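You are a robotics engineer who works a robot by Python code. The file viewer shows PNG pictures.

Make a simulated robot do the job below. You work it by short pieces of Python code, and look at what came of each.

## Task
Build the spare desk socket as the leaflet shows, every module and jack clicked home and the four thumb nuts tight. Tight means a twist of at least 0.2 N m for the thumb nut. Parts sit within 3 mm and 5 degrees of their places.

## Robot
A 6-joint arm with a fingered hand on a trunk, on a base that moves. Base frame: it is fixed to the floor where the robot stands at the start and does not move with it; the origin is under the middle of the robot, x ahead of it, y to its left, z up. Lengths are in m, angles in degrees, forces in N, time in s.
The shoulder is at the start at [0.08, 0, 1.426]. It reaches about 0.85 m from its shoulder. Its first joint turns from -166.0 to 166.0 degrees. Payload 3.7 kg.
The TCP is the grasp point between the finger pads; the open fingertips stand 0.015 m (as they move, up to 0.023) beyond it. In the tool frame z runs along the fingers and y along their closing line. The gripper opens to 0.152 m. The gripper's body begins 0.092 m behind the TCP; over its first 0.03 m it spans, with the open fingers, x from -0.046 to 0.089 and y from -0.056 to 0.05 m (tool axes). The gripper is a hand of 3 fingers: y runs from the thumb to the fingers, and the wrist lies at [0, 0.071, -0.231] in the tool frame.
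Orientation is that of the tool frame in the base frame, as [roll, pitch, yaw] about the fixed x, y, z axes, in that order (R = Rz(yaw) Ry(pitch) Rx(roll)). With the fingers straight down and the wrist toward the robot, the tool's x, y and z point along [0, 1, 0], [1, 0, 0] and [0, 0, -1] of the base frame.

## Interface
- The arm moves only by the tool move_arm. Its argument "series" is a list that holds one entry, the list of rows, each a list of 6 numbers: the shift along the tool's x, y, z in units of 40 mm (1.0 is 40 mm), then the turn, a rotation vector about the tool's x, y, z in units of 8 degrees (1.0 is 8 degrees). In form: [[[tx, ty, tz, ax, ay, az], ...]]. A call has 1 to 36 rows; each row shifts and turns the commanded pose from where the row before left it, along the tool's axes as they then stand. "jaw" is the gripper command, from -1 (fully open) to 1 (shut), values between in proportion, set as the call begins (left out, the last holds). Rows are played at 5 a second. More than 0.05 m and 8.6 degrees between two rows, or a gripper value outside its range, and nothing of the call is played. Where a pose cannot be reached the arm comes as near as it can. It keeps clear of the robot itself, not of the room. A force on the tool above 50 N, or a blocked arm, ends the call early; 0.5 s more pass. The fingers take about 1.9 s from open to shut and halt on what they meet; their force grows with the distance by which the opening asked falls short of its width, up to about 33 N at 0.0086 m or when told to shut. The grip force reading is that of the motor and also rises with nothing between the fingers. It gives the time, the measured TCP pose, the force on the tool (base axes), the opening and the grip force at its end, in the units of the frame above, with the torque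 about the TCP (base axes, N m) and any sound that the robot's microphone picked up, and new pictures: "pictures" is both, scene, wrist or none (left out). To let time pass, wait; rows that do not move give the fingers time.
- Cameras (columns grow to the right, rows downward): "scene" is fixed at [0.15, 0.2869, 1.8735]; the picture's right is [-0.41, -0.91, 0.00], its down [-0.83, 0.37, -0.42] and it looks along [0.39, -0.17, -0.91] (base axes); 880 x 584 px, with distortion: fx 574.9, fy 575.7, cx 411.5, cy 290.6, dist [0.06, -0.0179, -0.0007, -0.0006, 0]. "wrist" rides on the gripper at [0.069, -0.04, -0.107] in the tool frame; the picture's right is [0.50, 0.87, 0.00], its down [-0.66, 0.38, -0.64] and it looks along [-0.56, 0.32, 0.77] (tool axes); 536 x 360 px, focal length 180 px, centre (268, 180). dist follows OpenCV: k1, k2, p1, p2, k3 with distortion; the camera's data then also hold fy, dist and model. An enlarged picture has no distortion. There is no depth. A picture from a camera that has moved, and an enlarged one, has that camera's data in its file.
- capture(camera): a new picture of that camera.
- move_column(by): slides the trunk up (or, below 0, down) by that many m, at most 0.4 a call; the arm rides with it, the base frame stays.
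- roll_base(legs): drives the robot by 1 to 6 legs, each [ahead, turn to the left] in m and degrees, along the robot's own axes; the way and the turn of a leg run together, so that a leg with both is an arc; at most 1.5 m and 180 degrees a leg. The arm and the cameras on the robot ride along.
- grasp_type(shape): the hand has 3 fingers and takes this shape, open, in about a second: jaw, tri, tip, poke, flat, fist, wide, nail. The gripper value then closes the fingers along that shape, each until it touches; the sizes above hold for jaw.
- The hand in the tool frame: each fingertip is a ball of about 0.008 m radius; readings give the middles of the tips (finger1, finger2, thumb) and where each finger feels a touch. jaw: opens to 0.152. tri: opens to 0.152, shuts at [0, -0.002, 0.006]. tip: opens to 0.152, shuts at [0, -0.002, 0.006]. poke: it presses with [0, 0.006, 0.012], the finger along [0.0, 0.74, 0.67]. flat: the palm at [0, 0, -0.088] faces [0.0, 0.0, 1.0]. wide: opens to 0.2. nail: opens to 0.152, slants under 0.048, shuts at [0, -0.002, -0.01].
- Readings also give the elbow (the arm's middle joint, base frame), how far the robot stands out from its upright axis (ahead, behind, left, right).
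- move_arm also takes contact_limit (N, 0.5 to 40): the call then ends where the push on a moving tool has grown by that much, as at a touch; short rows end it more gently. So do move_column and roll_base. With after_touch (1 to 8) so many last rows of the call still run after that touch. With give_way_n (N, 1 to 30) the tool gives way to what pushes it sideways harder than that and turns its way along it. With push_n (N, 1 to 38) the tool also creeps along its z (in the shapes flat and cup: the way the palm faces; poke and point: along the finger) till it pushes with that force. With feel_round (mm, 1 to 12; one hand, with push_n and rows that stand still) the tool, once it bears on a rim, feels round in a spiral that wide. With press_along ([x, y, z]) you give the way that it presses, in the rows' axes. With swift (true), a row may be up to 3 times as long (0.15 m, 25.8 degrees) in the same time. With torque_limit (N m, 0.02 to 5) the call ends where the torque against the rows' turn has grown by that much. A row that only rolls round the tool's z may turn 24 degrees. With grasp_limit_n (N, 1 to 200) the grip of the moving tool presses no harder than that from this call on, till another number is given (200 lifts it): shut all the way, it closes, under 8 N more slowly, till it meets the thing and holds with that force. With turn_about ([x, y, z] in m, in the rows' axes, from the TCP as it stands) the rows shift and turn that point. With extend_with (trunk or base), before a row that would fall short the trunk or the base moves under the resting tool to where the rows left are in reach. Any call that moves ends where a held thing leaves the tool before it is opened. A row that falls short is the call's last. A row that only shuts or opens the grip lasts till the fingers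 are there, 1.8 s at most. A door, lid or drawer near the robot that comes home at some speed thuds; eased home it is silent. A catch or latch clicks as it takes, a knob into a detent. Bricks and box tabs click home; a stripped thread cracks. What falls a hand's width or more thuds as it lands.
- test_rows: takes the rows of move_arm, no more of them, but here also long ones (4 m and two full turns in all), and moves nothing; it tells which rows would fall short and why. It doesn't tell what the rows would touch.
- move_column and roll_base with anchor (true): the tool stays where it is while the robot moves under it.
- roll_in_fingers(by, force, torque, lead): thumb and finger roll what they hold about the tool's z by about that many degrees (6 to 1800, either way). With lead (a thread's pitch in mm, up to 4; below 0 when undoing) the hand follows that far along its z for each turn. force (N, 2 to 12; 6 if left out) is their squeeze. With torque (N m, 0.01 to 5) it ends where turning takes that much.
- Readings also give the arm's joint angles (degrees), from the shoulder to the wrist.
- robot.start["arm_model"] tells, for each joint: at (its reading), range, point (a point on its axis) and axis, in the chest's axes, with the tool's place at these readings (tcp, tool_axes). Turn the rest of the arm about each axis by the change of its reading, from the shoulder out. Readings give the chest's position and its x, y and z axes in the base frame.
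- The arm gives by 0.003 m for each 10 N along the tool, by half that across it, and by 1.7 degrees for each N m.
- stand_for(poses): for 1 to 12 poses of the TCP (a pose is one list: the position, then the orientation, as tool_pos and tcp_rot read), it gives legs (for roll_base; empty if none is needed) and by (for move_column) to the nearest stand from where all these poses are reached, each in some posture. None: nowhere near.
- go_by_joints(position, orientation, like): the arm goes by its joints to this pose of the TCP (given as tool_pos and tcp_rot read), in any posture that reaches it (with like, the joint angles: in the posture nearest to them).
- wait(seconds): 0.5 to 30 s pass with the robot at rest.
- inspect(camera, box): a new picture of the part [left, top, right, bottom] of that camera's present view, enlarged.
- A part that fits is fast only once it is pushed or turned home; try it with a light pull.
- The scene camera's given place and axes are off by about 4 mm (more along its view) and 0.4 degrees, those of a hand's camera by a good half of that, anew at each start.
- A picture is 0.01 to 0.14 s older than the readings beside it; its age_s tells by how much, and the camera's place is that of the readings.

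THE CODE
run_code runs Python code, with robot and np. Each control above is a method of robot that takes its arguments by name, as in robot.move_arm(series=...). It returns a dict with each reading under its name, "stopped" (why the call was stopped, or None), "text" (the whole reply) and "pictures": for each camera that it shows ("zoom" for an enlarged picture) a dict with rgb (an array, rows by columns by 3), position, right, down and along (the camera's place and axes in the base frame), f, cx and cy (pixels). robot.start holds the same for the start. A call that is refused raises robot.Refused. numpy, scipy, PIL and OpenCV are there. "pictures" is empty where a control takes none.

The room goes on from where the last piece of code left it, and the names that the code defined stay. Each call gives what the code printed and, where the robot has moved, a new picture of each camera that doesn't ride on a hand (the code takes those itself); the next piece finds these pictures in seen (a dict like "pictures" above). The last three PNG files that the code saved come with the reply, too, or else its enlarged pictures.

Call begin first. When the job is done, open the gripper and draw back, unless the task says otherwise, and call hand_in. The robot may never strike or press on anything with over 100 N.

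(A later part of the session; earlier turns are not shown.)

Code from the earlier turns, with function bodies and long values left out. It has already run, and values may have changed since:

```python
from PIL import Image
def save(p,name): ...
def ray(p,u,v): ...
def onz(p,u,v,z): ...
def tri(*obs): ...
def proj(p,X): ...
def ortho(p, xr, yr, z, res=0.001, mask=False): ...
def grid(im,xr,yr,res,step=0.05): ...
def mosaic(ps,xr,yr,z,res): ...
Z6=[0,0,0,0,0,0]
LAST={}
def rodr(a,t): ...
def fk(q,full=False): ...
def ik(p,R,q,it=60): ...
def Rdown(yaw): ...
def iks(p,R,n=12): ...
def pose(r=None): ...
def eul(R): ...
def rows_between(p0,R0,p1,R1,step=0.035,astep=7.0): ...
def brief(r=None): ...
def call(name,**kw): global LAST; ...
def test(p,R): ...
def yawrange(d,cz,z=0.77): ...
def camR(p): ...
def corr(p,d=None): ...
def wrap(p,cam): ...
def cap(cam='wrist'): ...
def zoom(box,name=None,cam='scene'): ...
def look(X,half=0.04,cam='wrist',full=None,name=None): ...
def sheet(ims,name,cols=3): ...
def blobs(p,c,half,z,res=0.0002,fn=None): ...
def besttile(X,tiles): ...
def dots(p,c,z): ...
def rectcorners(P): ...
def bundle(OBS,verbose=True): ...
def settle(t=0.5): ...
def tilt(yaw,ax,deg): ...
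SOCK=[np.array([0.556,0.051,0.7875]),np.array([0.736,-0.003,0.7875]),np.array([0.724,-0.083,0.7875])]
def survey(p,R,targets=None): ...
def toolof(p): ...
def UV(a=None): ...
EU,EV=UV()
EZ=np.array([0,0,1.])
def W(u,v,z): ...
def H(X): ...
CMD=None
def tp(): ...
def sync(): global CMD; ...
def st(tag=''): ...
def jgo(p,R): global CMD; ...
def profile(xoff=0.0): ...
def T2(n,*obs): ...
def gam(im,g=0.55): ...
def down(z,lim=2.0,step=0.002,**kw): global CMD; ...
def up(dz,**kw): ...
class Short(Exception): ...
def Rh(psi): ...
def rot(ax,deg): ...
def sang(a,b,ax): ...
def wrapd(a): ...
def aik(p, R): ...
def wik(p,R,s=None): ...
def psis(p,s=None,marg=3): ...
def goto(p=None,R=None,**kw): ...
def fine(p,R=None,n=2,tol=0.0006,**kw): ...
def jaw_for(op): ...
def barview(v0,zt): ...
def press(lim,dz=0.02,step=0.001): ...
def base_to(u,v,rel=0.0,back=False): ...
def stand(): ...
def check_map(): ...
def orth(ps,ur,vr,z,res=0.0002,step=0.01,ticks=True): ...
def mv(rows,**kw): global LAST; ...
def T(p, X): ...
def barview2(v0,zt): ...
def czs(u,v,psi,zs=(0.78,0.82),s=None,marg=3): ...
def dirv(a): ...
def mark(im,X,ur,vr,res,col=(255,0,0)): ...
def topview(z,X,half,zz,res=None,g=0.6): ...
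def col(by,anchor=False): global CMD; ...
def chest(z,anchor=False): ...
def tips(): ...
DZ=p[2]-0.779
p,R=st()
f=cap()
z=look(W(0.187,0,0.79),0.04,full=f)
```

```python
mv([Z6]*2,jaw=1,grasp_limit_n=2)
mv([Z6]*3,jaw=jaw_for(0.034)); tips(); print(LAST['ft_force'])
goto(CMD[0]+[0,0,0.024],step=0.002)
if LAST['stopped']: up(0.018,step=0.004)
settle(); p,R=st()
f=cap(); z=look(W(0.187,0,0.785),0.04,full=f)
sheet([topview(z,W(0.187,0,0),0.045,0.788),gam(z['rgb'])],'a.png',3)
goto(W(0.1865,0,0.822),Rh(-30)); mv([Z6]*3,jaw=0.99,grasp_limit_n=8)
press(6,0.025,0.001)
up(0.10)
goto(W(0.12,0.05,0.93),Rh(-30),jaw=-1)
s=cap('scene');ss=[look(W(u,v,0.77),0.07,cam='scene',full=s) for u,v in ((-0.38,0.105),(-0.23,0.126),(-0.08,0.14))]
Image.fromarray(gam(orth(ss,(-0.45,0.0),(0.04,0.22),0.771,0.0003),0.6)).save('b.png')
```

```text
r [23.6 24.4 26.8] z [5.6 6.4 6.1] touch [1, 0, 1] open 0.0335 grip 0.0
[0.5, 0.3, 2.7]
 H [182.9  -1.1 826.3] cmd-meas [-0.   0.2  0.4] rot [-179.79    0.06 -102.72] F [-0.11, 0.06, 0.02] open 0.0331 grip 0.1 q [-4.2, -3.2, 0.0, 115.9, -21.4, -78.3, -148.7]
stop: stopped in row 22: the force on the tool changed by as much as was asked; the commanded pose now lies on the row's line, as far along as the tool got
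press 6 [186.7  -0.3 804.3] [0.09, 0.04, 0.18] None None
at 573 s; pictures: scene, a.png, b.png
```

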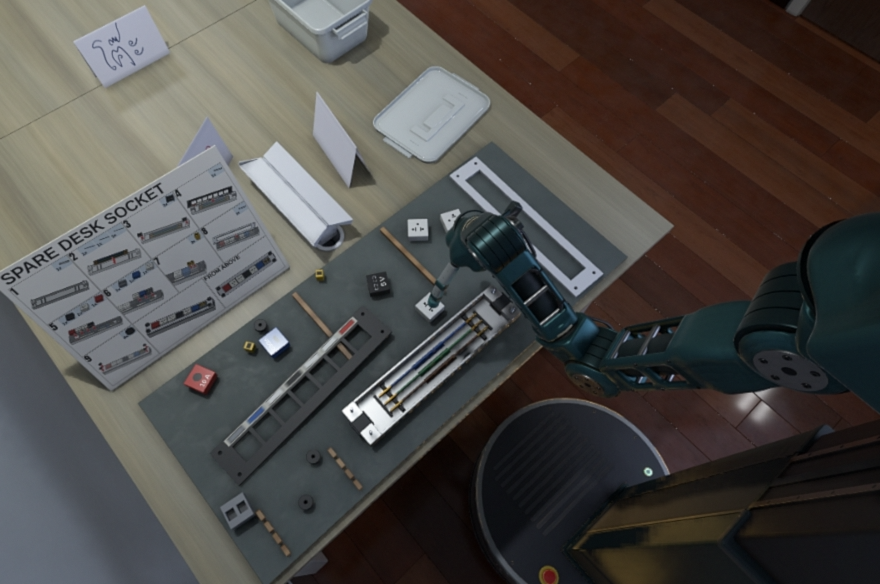

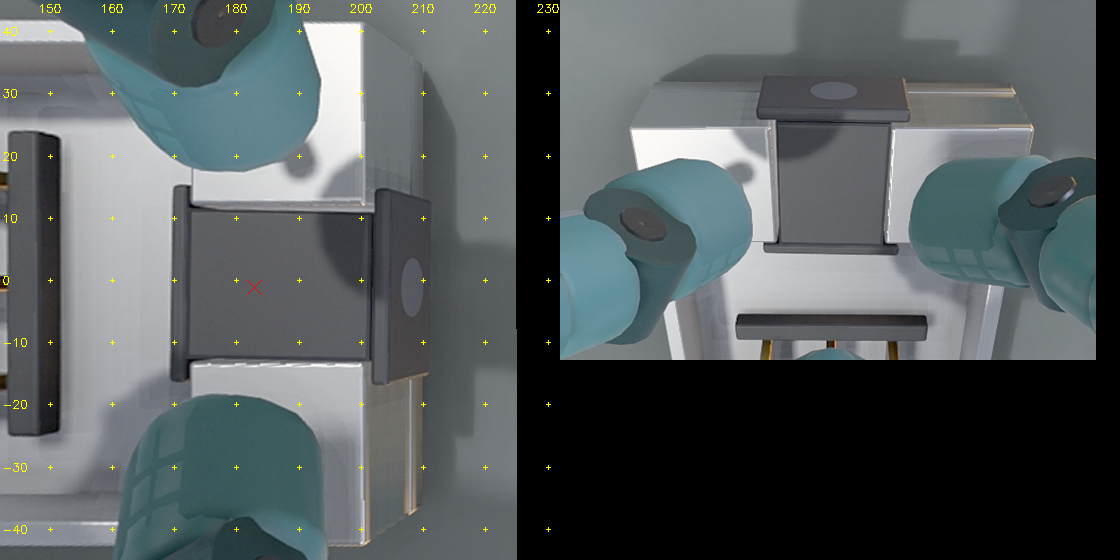

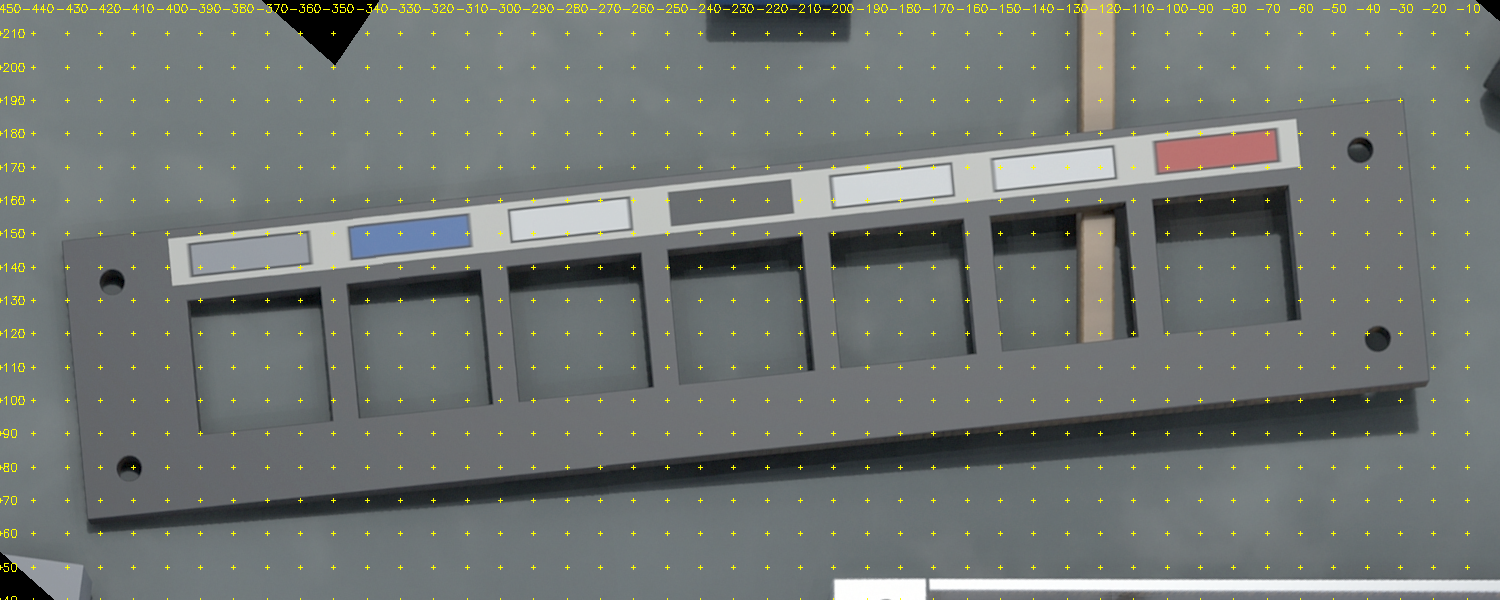

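```python
z=zoom([170,175,250,225]);Image.fromarray(gam(z['rgb'],0.7)).save('a.png')
goto(W(0.13,0.0,0.95),Rh(-35))
r=base_to(-0.10,-0.36,back=True); st()
for n,a in dict(pick66=(-0.228,0.126,66),pickm114=(-0.228,0.126,-114),m120=(0,0,-120),p60=(0,0,60),back=(-0.1,0.04,180),back2=(-0.1,0.0,180)).items():
    print(n,czs(*a,zs=(0.777,)),czs(*a,zs=(0.80,)),czs(*a,zs=(0.835,)))
```

```text
[[0, -100.82162500924505], [-0.2664275989243976, 0], [0, 101.65162500924504]]
None [0.0774, 0.0764, 16.8] [-0.09688923 -0.35801659  0.        ]
 H [-129.3   52.9  947. ] cmd-meas [0. 0. 0.] rot [-179.87    0.01 -107.45] F [-0.27, -0.05, 0.39] open 0.1513 grip 0.1 q [-16.0, 9.5, 0.0, 130.8, -31.5, -109.0, -148.8]
pick66 (np.float64(1.11), np.float64(1.475)) (np.float64(1.135), np.float64(1.475)) (np.float64(1.17), np.float64(1.475))
pickm114 (np.float64(1.34), np.float64(1.38)) (np.float64(1.365), np.float64(1.4)) (np.float64(1.4), np.float64(1.435))
m120 (np.float64(1.345), np.float64(1.475)) (np.float64(1.365), np.float64(1.475)) (np.float64(1.4), np.float64(1.475))
p60 (np.float64(1.26), np.float64(1.475)) (np.float64(1.285), np.float64(1.475)) (np.float64(1.32), np.float64(1.475))
back (np.float64(1.43), np.float64(1.47)) (np.float64(1.455), np.float64(1.475)) None
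back2 (np.float64(1.45), np.float64(1.475)) (np.float64(1.47), np.float64(1.475)) None
at 585 s; pictures: scene, a.png
```

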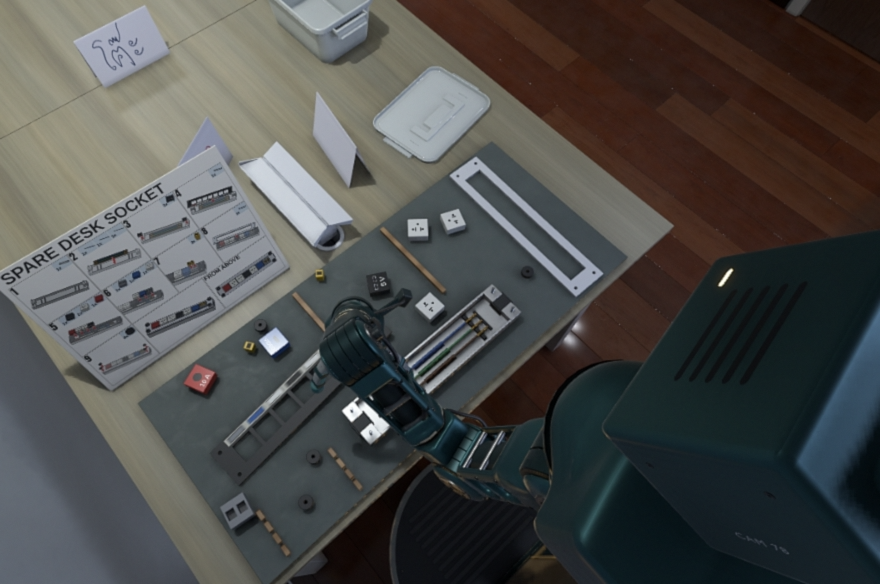

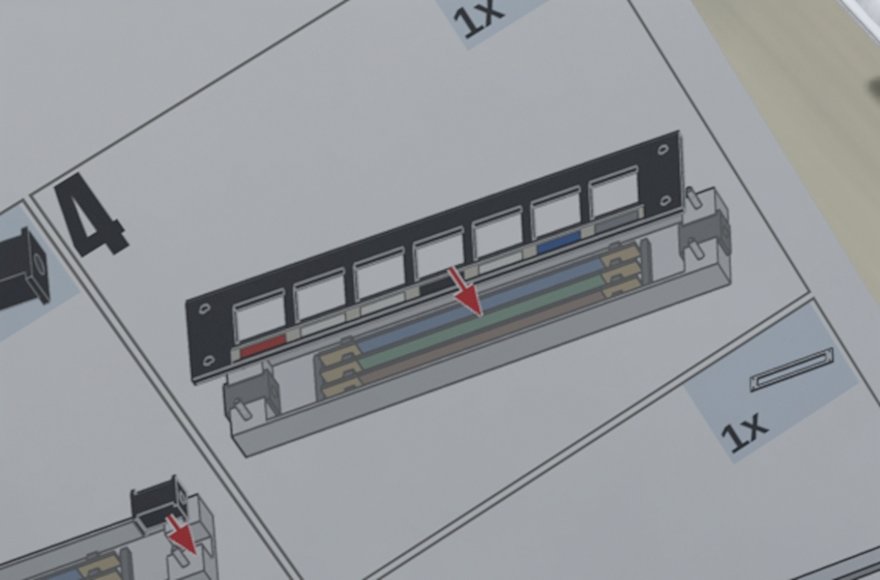

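```python
s0=stand()
for cz in (1.478,):
  for z in (0.825,0.835):
    for u in (-0.15,-0.1,-0.05):
        print(cz,z,u,[(v,round(min(wik(W(u,v,z),Rh(a),s0[:3]+(cz,))[1] for a in range(66,242,6)),1)) for v in (0.0,0.02,0.04,0.06,0.07,0.08,0.1)])
for a in range(120,250,15): print(a,wik(W(-0.1,0.06,0.825),Rh(a),s0[:3]+(1.478,))[0].round(0))
```

```text
1.478 0.825 -0.15 [(0.0, np.float64(-0.8)), (0.02, np.float64(1.3)), (0.04, np.float64(4.2)), (0.06, np.float64(8.6)), (0.07, np.float64(11.9)), (0.08, np.float64(5.6)), (0.1, np.float64(-15.0))]
1.478 0.825 -0.1 [(0.0, np.float64(-1.3)), (0.02, np.float64(0.7)), (0.04, np.float64(3.5)), (0.06, np.float64(7.4)), (0.07, np.float64(10.4)), (0.08, np.float64(13.4)), (0.1, np.float64(-12.2))]
1.478 0.825 -0.05 [(0.0, np.float64(-0.9)), (0.02, np.float64(1.1)), (0.04, np.float64(4.0)), (0.06, np.float64(8.2)), (0.07, np.float64(11.4)), (0.08, np.float64(8.8)), (0.1, np.float64(-14.2))]
1.478 0.835 -0.15 [(0.0, np.float64(-3.5)), (0.02, np.float64(-1.5)), (0.04, np.float64(1.1)), (0.06, np.float64(4.7)), (0.07, np.float64(7.2)), (0.08, np.float64(10.7)), (0.1, np.float64(-8.2))]
1.478 0.835 -0.1 [(0.0, np.float64(-3.9)), (0.02, np.float64(-2.1)), (0.04, np.float64(0.4)), (0.06, np.float64(3.8)), (0.07, np.float64(6.1)), (0.08, np.float64(9.1)), (0.1, np.float64(-5.4))]
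1.478 0.835 -0.05 [(0.0, np.float64(-3.6)), (0.02, np.float64(-1.7)), (0.04, np.float64(0.9)), (0.06, np.float64(4.4)), (0.07, np.float64(6.8)), (0.08, np.float64(10.2)), (0.1, np.float64(-7.4))]
120 [  8.  18.   0.  55.  31. -99.  49.]
135 [   6.   21.    0.   50.   24. -103.   37.]
150 [   4.   24.    0.   45.   17. -106.   25.]
165 [   1.   26.    0.   42.    9. -107.   13.]
180 [  -1.   26.    0.   41.    0. -108.    1.]
195 [  -4.   26.    0.   42.   -8. -107.  -11.]
210 [  -6.   24.    0.   45.  -16. -106.  -24.]
225 [  -9.   22.    0.   49.  -23. -104.  -36.]
240 [ -11.   19.    0.   54.  -30. -100.  -48.]
at 585 s; pictures: none, as the robot has not moved
```

```python
chest(1.475)
goto(W(-0.18,0.10,0.95),Rh(-20))
jgo(W(-0.20,0.11,0.93),Rh(55)); settle(); sync()
goto(W(-0.2265,0.1275,0.86),Rh(66)); settle(); p,R=st()
f=cap(); zs_=[look(W(u,v,0.771),0.045,full=f) for u,v in ((-0.40,0.107),(-0.228,0.127),(-0.05,0.145))]
sheet([f]+zs_,'a.png',2)
Image.fromarray(gam(orth([f]+zs_,(-0.45,0.0),(0.04,0.22),0.771,0.0003),0.6)).save('b.png'); print(H(f['position']))
```

```text
chest [0.0748, 0.0749, 1.4739]
 H [-225.9  126.4  860.7] cmd-meas [-0.6  1.1 -0.7] rot [179.94   0.11  -6.57] F [0.16, -0.4, -0.53] open 0.1513 grip 0.2 q [-10.7, 16.0, 0.0, 67.5, 36.5, -63.7, 113.3]
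[-0.23362044  0.2056201   0.96684409]
at 597 s; pictures: scene, a.png, b.png
```

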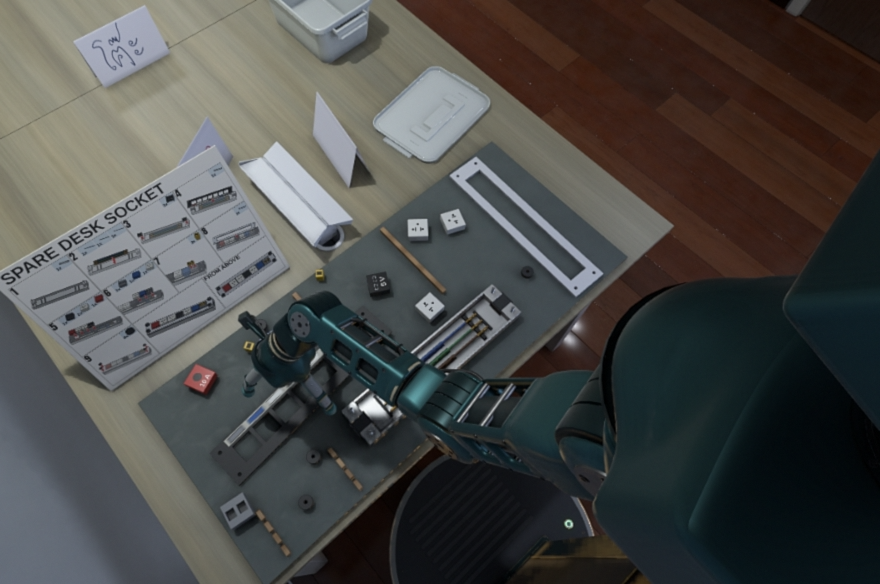

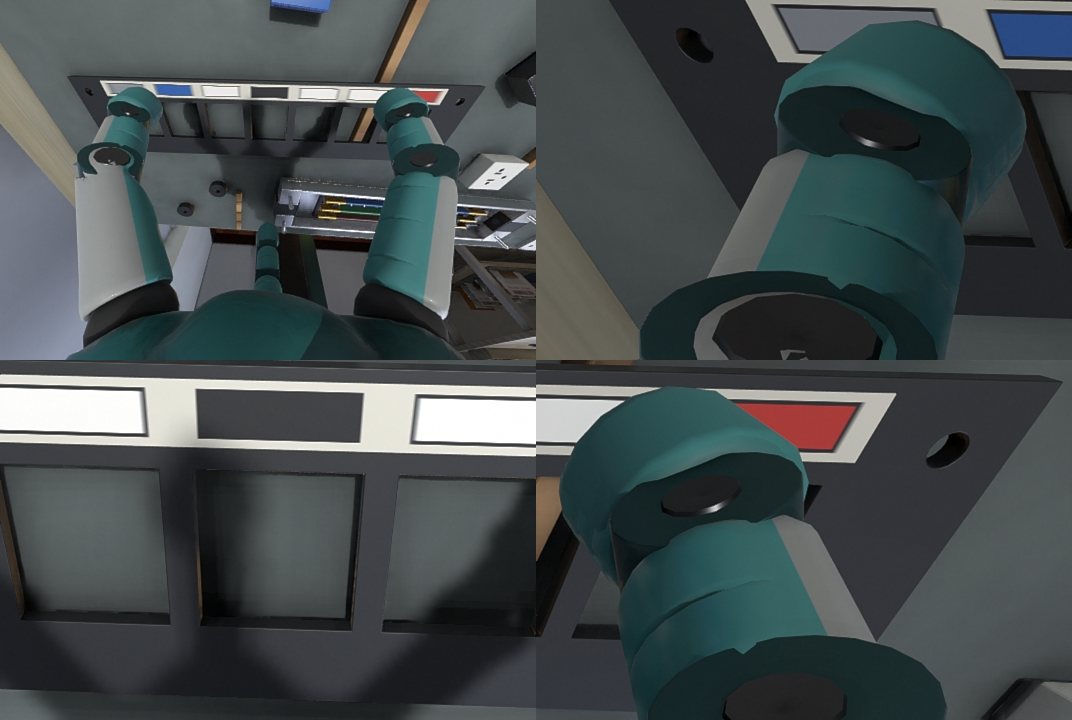

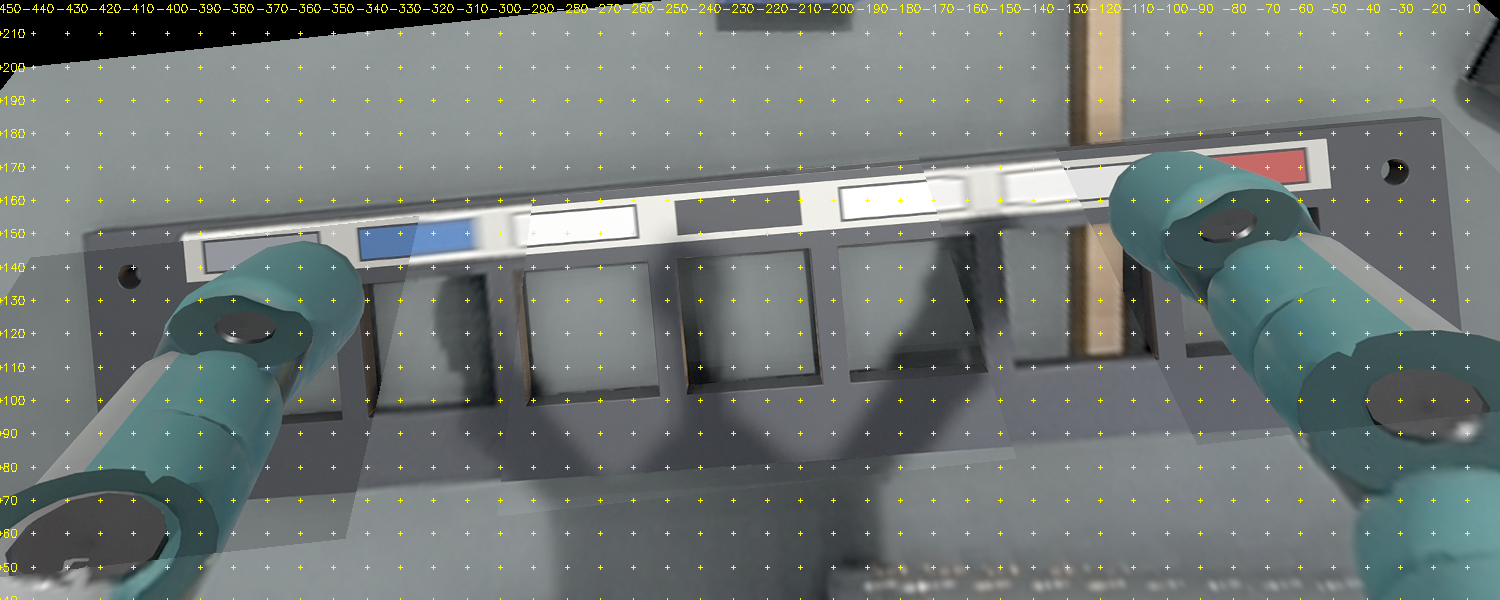

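```python
CA=5.4
Rc_=rot(dirv(CA+90),-2.25)@Rh(60+CA)
c=W(-0.2278,0.1254,0.7775)+dirv(CA+90)*0.0165
goto(c+[0,0,0.04],Rc_,jaw=jaw_for(0.138))
fine(c+[0,0,0.022],Rc_); st()
goto(c,step=0.002,contact_limit=2); settle(); p,R=st()
for op in (0.128,0.122,0.118,0.114):
    mv([Z6]*4,jaw=jaw_for(op),grasp_limit_n=15); print(op); tips()
    if all(x is not None for x in (LAST.get('touch') or [None])): break
settle(); print(LAST.get('touch'))
f=cap(); save(f,'a.png')
Image.fromarray(gam(orth([f,look(c,0.07,full=f)],(-0.45,0.0),(0.04,0.22),0.774,0.0003),0.6)).save('b.png')
```

```text
H [-228.7  144.1  799.2] cmd-meas [0. 0. 0.] rot [178.18  -1.17  -6.83] F [-0.27, 0.2, 0.31] open 0.1376 grip 0.0 q [-12.0, 26.8, 0.0, 35.5, 43.4, -45.9, 98.7]
would fall short: row 1 (row 1: the arm is stretched; short by 0.004 m and 0.0 degrees; the last pose is in reach with the trunk moved by -0.1 m; with extend_with the robot looks for a place from which the rows are in reach)
fingertips at the last pose, as now bent (base frame): [[0.575, 0.306, 0.775], [0.442, 0.321, 0.772], [0.523, 0.428, 0.77]]
Traceback (most recent call last):
  File "code84", line 7, in <module>
    goto(c,step=0.002,contact_limit=2); settle(); p,R=st()
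    ~~~~^^^^^^^^^^^^^^^^^^^^^^^^^^^^^^
  File "code30", line 46, in goto
    if 'would fall short' in t: print(t); raise Short()
                                          ^^^^^^^^^^^^^
Short
at 600 s; pictures: scene
```

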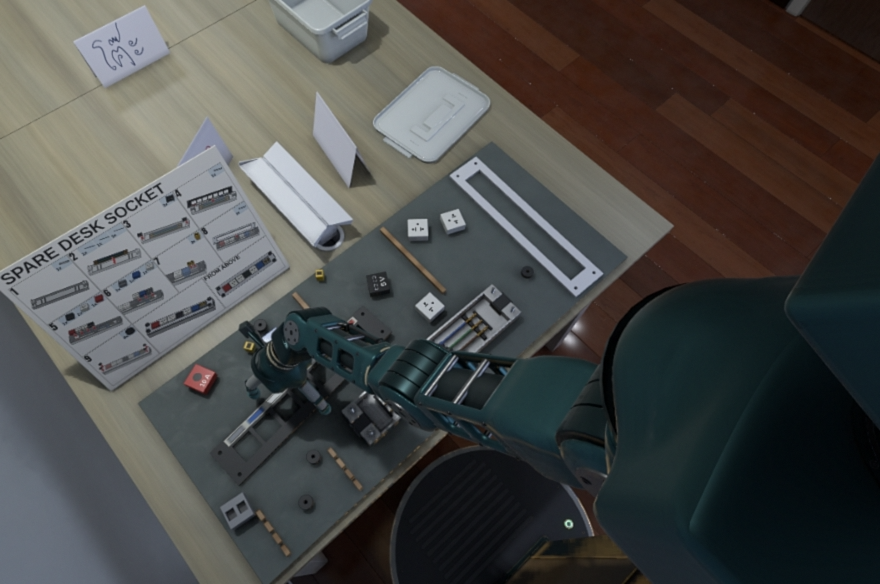

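```python
chest(1.425,anchor=True)
fine(c+[0,0,0.022],Rc_); st()
goto(c,step=0.002,contact_limit=2); settle(); p,R=st()
for op in (0.128,0.122,0.118,0.114):
    mv([Z6]*4,jaw=jaw_for(op),grasp_limit_n=15); print(op); tips()
    if all(x is not None for x in (LAST.get('touch') or [None])): break
settle(); print(LAST.get('touch'))
f=cap(); save(f,'a.png')
Image.fromarray(gam(orth([f,look(c,0.07,full=f)],(-0.45,0.0),(0.04,0.22),0.774,0.0003),0.6)).save('b.png')
```

```text
chest [0.076, 0.0751, 1.4247]
 H [-230.3  142.8  798.3] cmd-meas [0. 0. 0.] rot [178.23  -1.15  -7.4 ] F [-0.62, -0.16, 0.04] open 0.1376 grip 0.1 q [-12.3, 19.9, 0.0, 59.0, 35.0, -58.4, 112.7]
 H [-228.5  139.1  778.2] cmd-meas [-0.8  2.7 -0.7] rot [177.67  -0.97  -7.36] F [-0.12, 0.03, 0.0] open 0.1376 grip 0.1 q [-12.2, 21.6, 0.0, 51.7, 36.7, -54.2, 109.0]
0.128
  r [72.1 71.7 73.4] z [6.2 6.2 6.4] touch [0, 0, 0] open 0.1247 grip 0.1
0.122
  r [69.  69.2 69.7] z [6.4 5.9 5.6] touch [0, 0, 0] open 0.1206 grip 0.0
0.118
  r [62.5 67.6 62.8] z [7.2 7.2 6.7] touch [1, 1, 1] open 0.1132 grip 1.9
[None, [-0.0515, 0.0299, 0.0071], None]
at 612 s; pictures: scene, a.png, b.png
```

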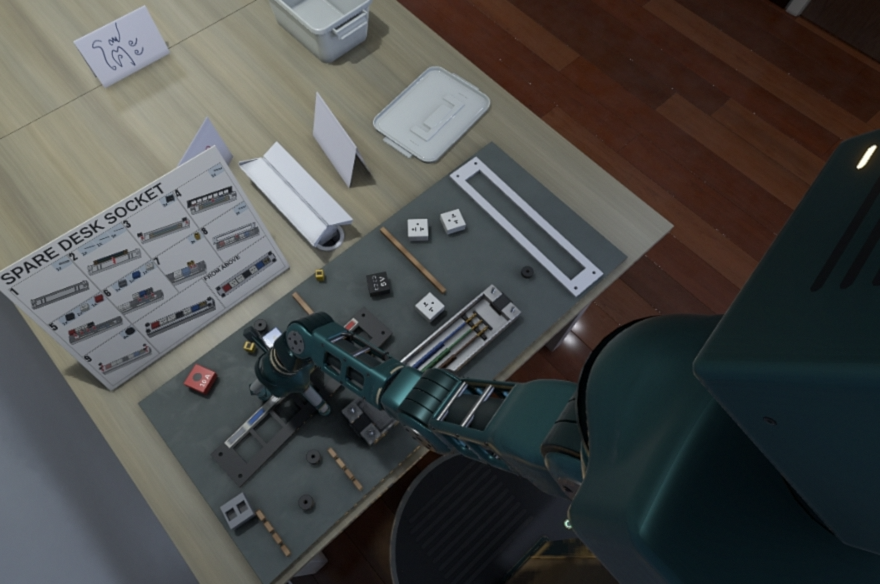

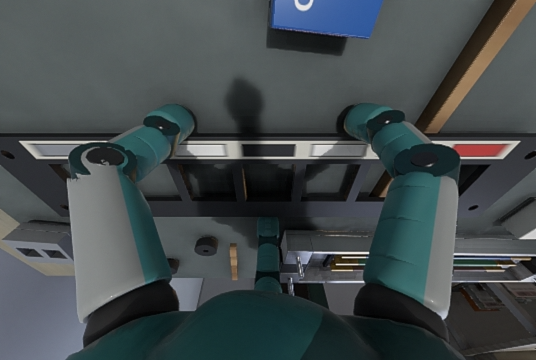

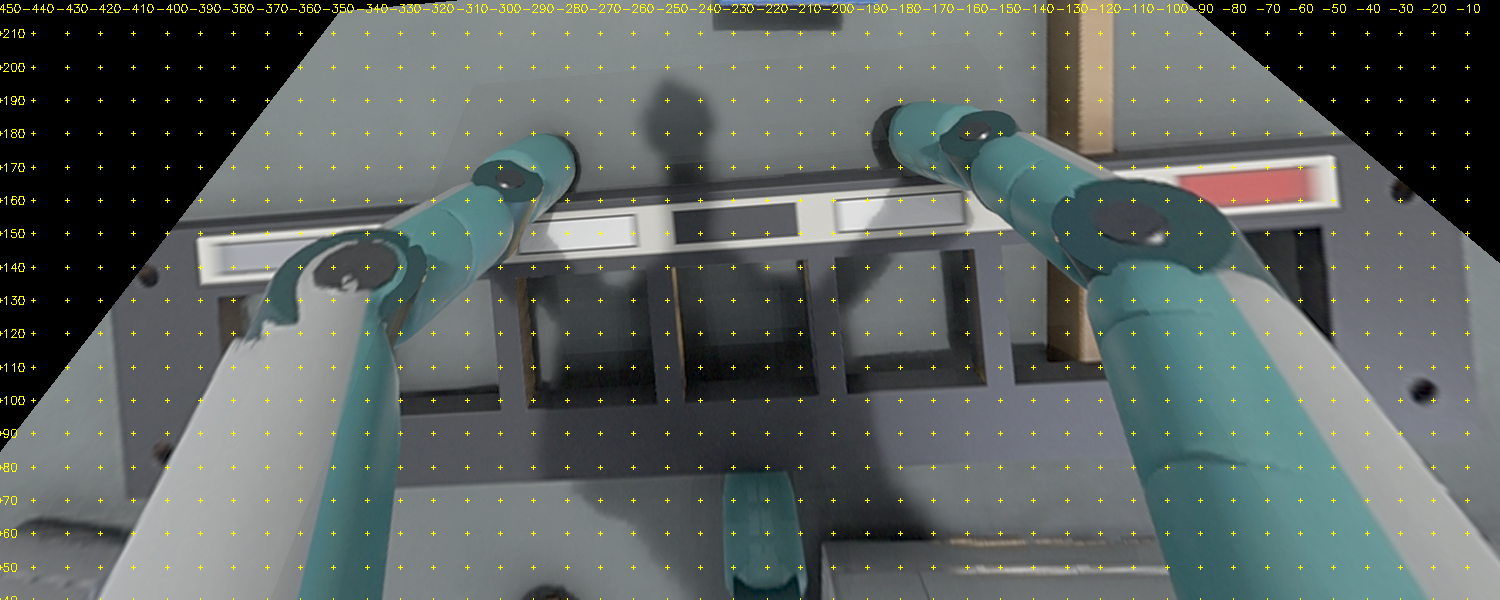

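```python
mv([Z6]*4,jaw=1,grasp_limit_n=16); settle(); tips(); print(LAST.get('touch')); sync()
up(0.015,step=0.003); settle(1.5); tips(); print(LAST.get('touch')); p,R=st()
f=cap(); save(f,'a.png')
```

```text
r [55.  67.8 55.1] z [7.6 6.  6.8] touch [1, 1, 1] open 0.1017 grip 16.1
[[0.0421, 0.0306, 0.0067], [-0.0538, 0.031, 0.0064], [-0.0046, -0.0517, 0.0083]]
  r [55.  67.8 53.9] z [7.6 6.  7.5] touch [1, 1, 1] open 0.1003 grip 16.4
[[0.0417, 0.03, 0.0069], [-0.0542, 0.0312, 0.0062], [-0.0043, -0.0516, 0.0072]]
 H [-228.   139.6  793. ] cmd-meas [-0.6 -0.7 -0.2] rot [177.71  -0.87  -7.34] F [-0.22, 0.09, -1.51] open 0.1003 grip 16.4 q [-12.3, 20.2, 0.0, 57.3, 35.0, -57.5, 112.1]
at 616 s; pictures: scene, a.png
```

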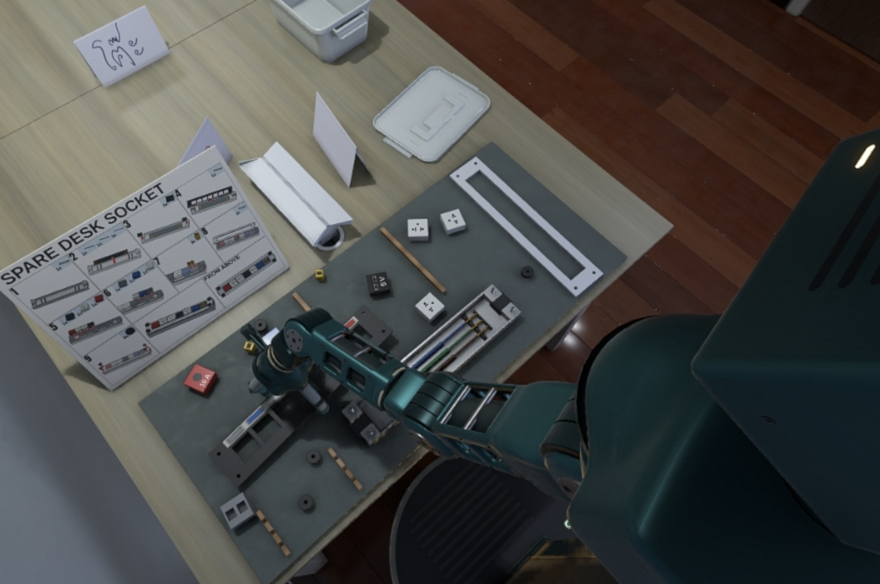

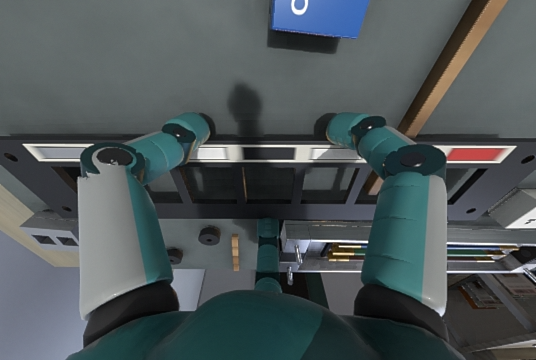

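```python
goto(None,Rh(65.4),astep=1)
chest(1.475); st(); tips()
goto(W(-0.10,0.074,0.832),Rh(100),step=0.012,astep=3); st(); tips()
goto(W(-0.10,0.074,0.830),Rh(170),astep=3); tips()
goto(W(-0.10,0.074,0.830),Rh(240),astep=3); settle(); st(); tips(); print(LAST.get('touch'))
f=cap(); save(f,'a.png')
```

```text
chest [0.0754, 0.0755, 1.4742]
 H [-229.2  139.5  842.8] cmd-meas [0. 0. 0.] rot [179.75  -0.08  -7.3 ] F [-0.04, -0.11, -1.65] open 0.1002 grip 16.5 q [-11.0, 19.9, 0.0, 57.6, 37.9, -58.2, 109.9]
  r [55.  67.8 53.9] z [7.6 6.  7.5] touch [1, 1, 1] open 0.1002 grip 16.5
 H [-99.8  74.3 830. ] cmd-meas [-0.2 -0.3  2. ] rot [-179.49   -0.12   27.64] F [0.3, -0.8, -1.9] open 0.0993 grip 16.3 q [9.6, 15.7, 0.0, 61.1, 37.7, -92.5, 65.7]
  r [53.5 67.8 53.9] z [7.2 6.  7.5] touch [1, 1, 1] open 0.0993 grip 16.3
  r [52.9 67.8 53.4] z [6.6 6.  7.4] touch [1, 1, 1] open 0.0976 grip 15.5
 H [-98.6  74.2 829.4] cmd-meas [-1.4 -0.2  0.6] rot [179.92   0.4  167.48] F [0.21, 0.29, -1.36] open 0.0966 grip 16.1 q [-10.4, 20.7, 0.0, 53.0, -30.3, -100.0, -48.6]
  r [52.3 67.8 51.9] z [6.9 6.  7.4] touch [1, 1, 1] open 0.0966 grip 16.1
[[0.04, 0.0295, 0.0066], [-0.0559, 0.0322, 0.0067], [-0.004, -0.0496, 0.0063]]
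at 633 s; pictures: scene, a.png
```

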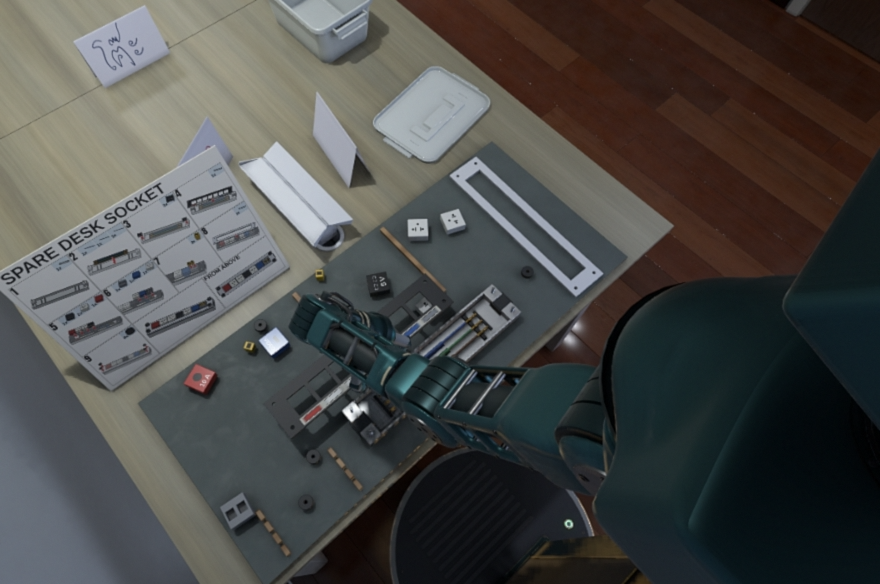

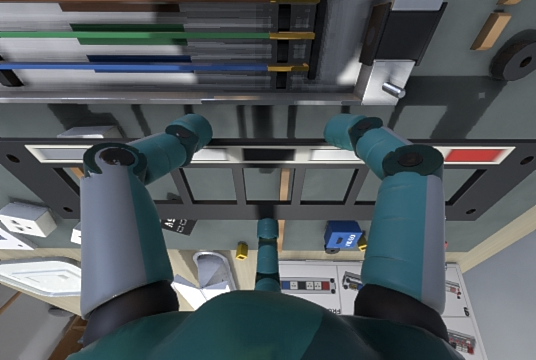

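```python
goto(W(0.0,-0.0225,0.830),Rh(240),step=0.012)
fine(W(0.0,-0.0225,0.822),Rh(240),step=0.005); p,R=st(); tips()
def holeview(zt,zs=0.806):
    f=cap(); s=cap('scene'); ims=[];out=[]
    for cam,full in (('wrist',f),('scene',s)):
        for u in (-0.1875,0.1875):
            z=look(W(u,0,zt),0.05 if cam=='wrist' else 0.04,cam=cam,full=full); out.append(z)
            ims.append(gam(orth([z,full],(u-0.022,u+0.022),(-0.048,0.048),zt,0.00012),0.5))
    sheet(ims,'a.png',4); print('cam',H(f['position']))
    return out
hv=holeview(p[2]-0.004)
```

```text
H [  0.4 -22.1 821.1] cmd-meas [0. 0. 0.] rot [179.89   0.16 167.25] F [-0.03, -0.06, -1.45] open 0.0962 grip 16.2 q [5.7, 1.6, 0.0, 78.1, -36.3, -96.7, -65.0]
  r [52.3 67.8 51.9] z [6.9 6.  7.4] touch [1, 1, 1] open 0.0962 grip 16.2
cam [-0.00041081 -0.1018676   0.9271451 ]
at 638 s; pictures: scene, a.png
```

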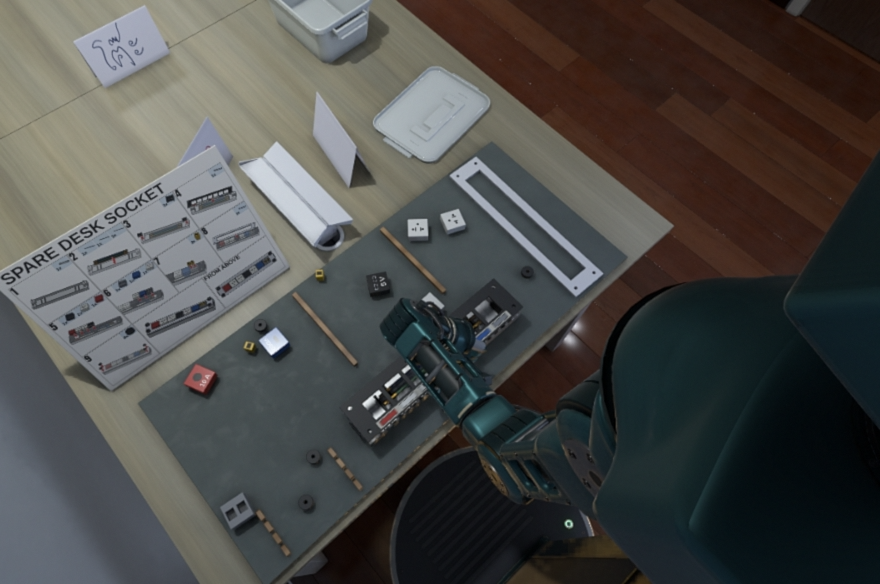

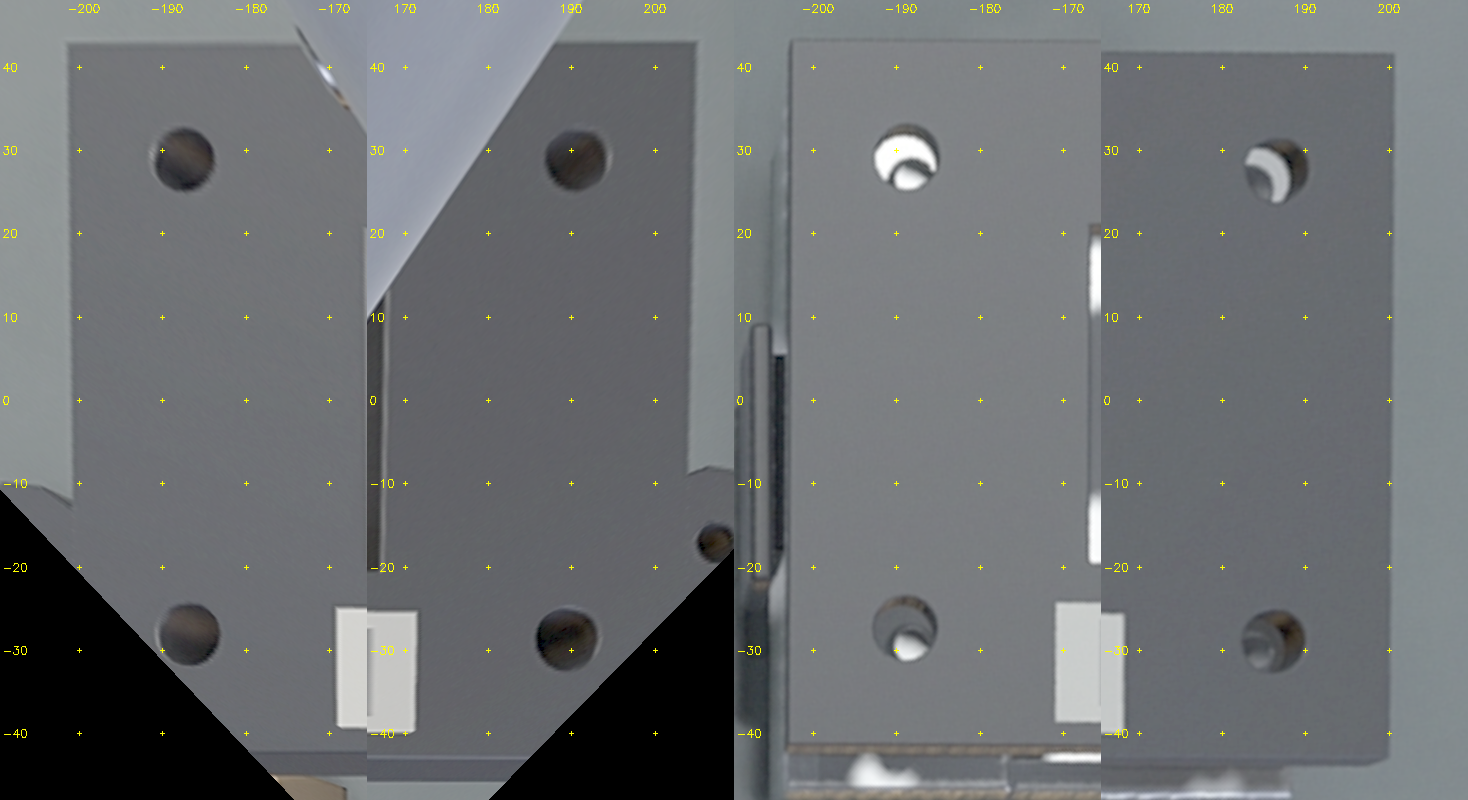

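```python
goto(CMD[0]+EU*0.0014-EV*0.0002,rot(EZ,0.25)@CMD[1])
r=down(0.793,2.5,0.001); p,R=st(); tips()
hv=holeview(p[2]-0.004)
```

```text
stop: stopped in row 27: the force on the tool changed by as much as was asked; the commanded pose now lies on the row's line, as far along as the tool got
 H [  1.2 -22.3 798.4] cmd-meas [0. 0. 0.] rot [179.92   0.12 167.22] F [-0.24, 0.4, -0.37] open 0.0951 grip 15.6 q [6.2, 3.2, 0.0, 70.7, -36.2, -91.7, -61.9]
  r [52.3 68.6 52.3] z [6.9 6.2 5.6] touch [1, 1, 1] open 0.0951 grip 15.6
cam [ 0.00028737 -0.10198223  0.90454442]
at 645 s; pictures: scene, a.png
```

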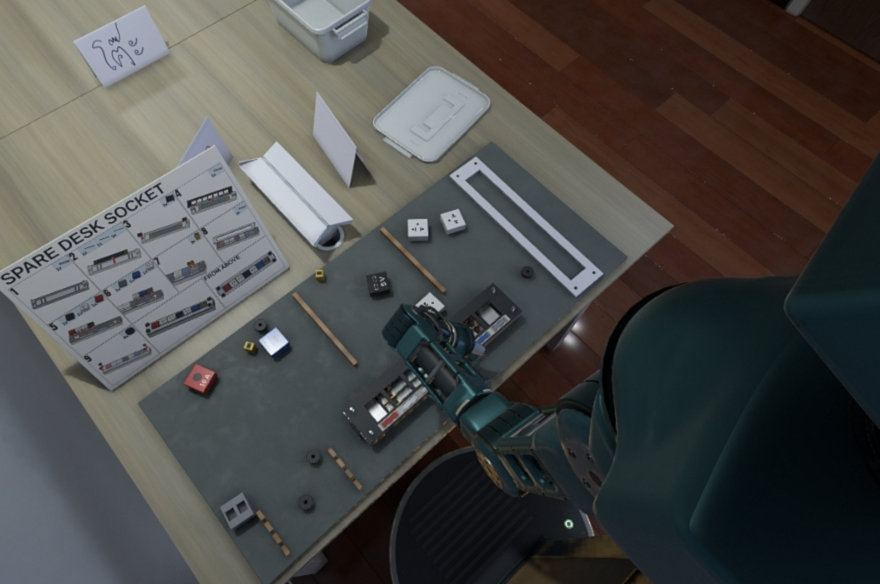

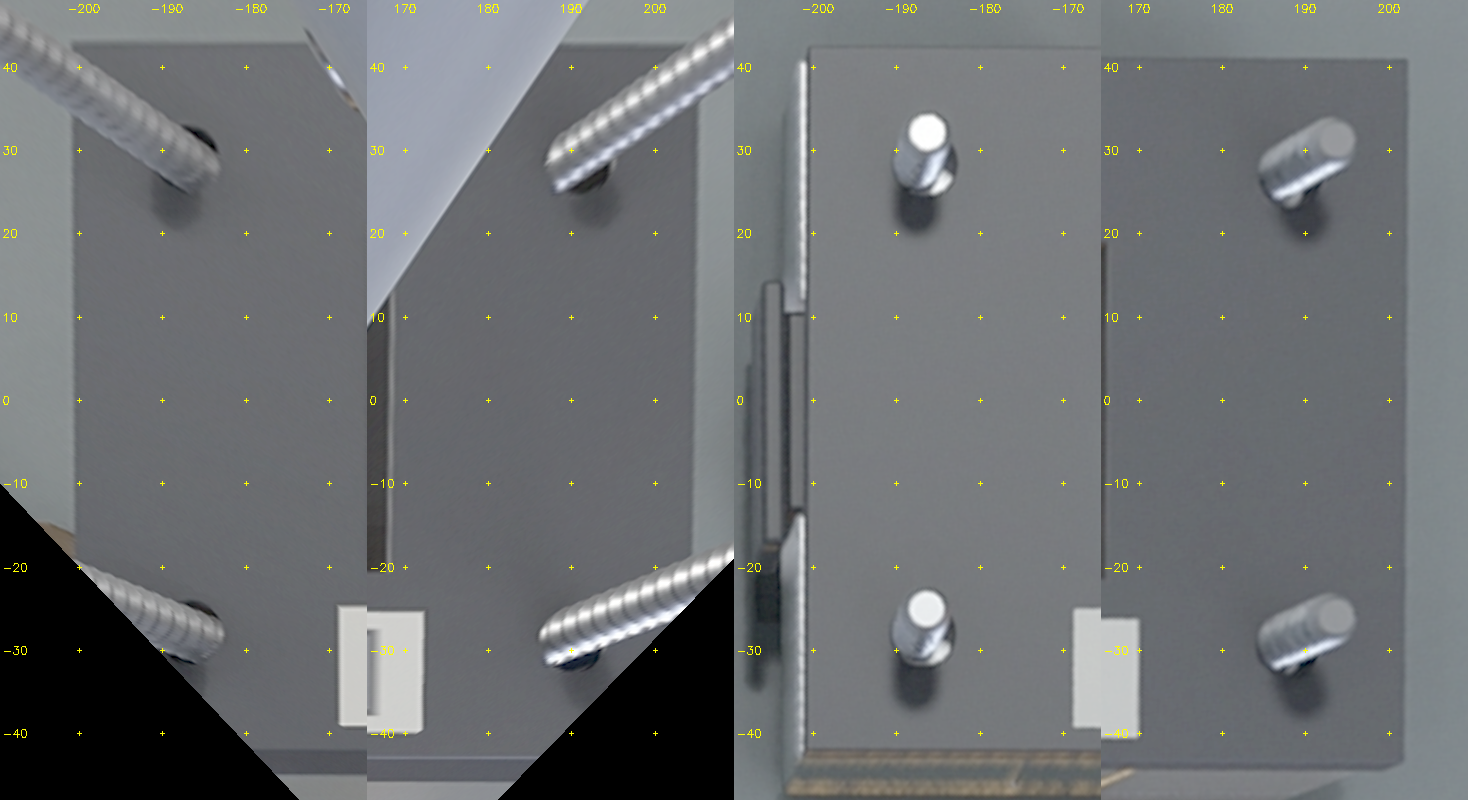

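```python
mv([Z6]*2,jaw=1,grasp_limit_n=3)
mv([Z6]*4,jaw=jaw_for(0.135)); tips()
up(0.04,step=0.008)
goto(W(0.0,-0.02,0.86),Rh(-100),jaw=-1); settle(); st()
f=cap(); zs_=[look(W(u,0.0,0.794),0.04,full=f) for u in (-0.05,0.0,0.05)]
z1=look(SOCK[0]-[0,0,0.012],0.025,full=f); z2=look(W(0.025,0.205,0.773),0.025,full=f)
sheet([gam(z['rgb']) for z in (zs_[1],z1,z2) if z]+[f],'a.png',2)
Image.fromarray(gam(orth([f]+zs_,(-0.12,0.12),(-0.05,0.05),0.7944,0.00016),0.6)).save('b.png'); print(H(f['position']))
```

```text
r [76.2 76.  75.9] z [5.4 6.5 6.6] touch [0, 0, 0] open 0.1343 grip 0.1
 H [ -0.4 -19.8 860.9] cmd-meas [ 0.4 -0.2 -0.9] rot [ 179.93    0.11 -172.33] F [0.04, 0.18, 0.15] open 0.1504 grip 0.0 q [4.6, -3.7, 0.0, 92.5, -39.8, -92.0, -85.8]
[ 0.02658359 -0.09472195  0.96704434]
at 650 s; pictures: scene, a.png, b.png
```

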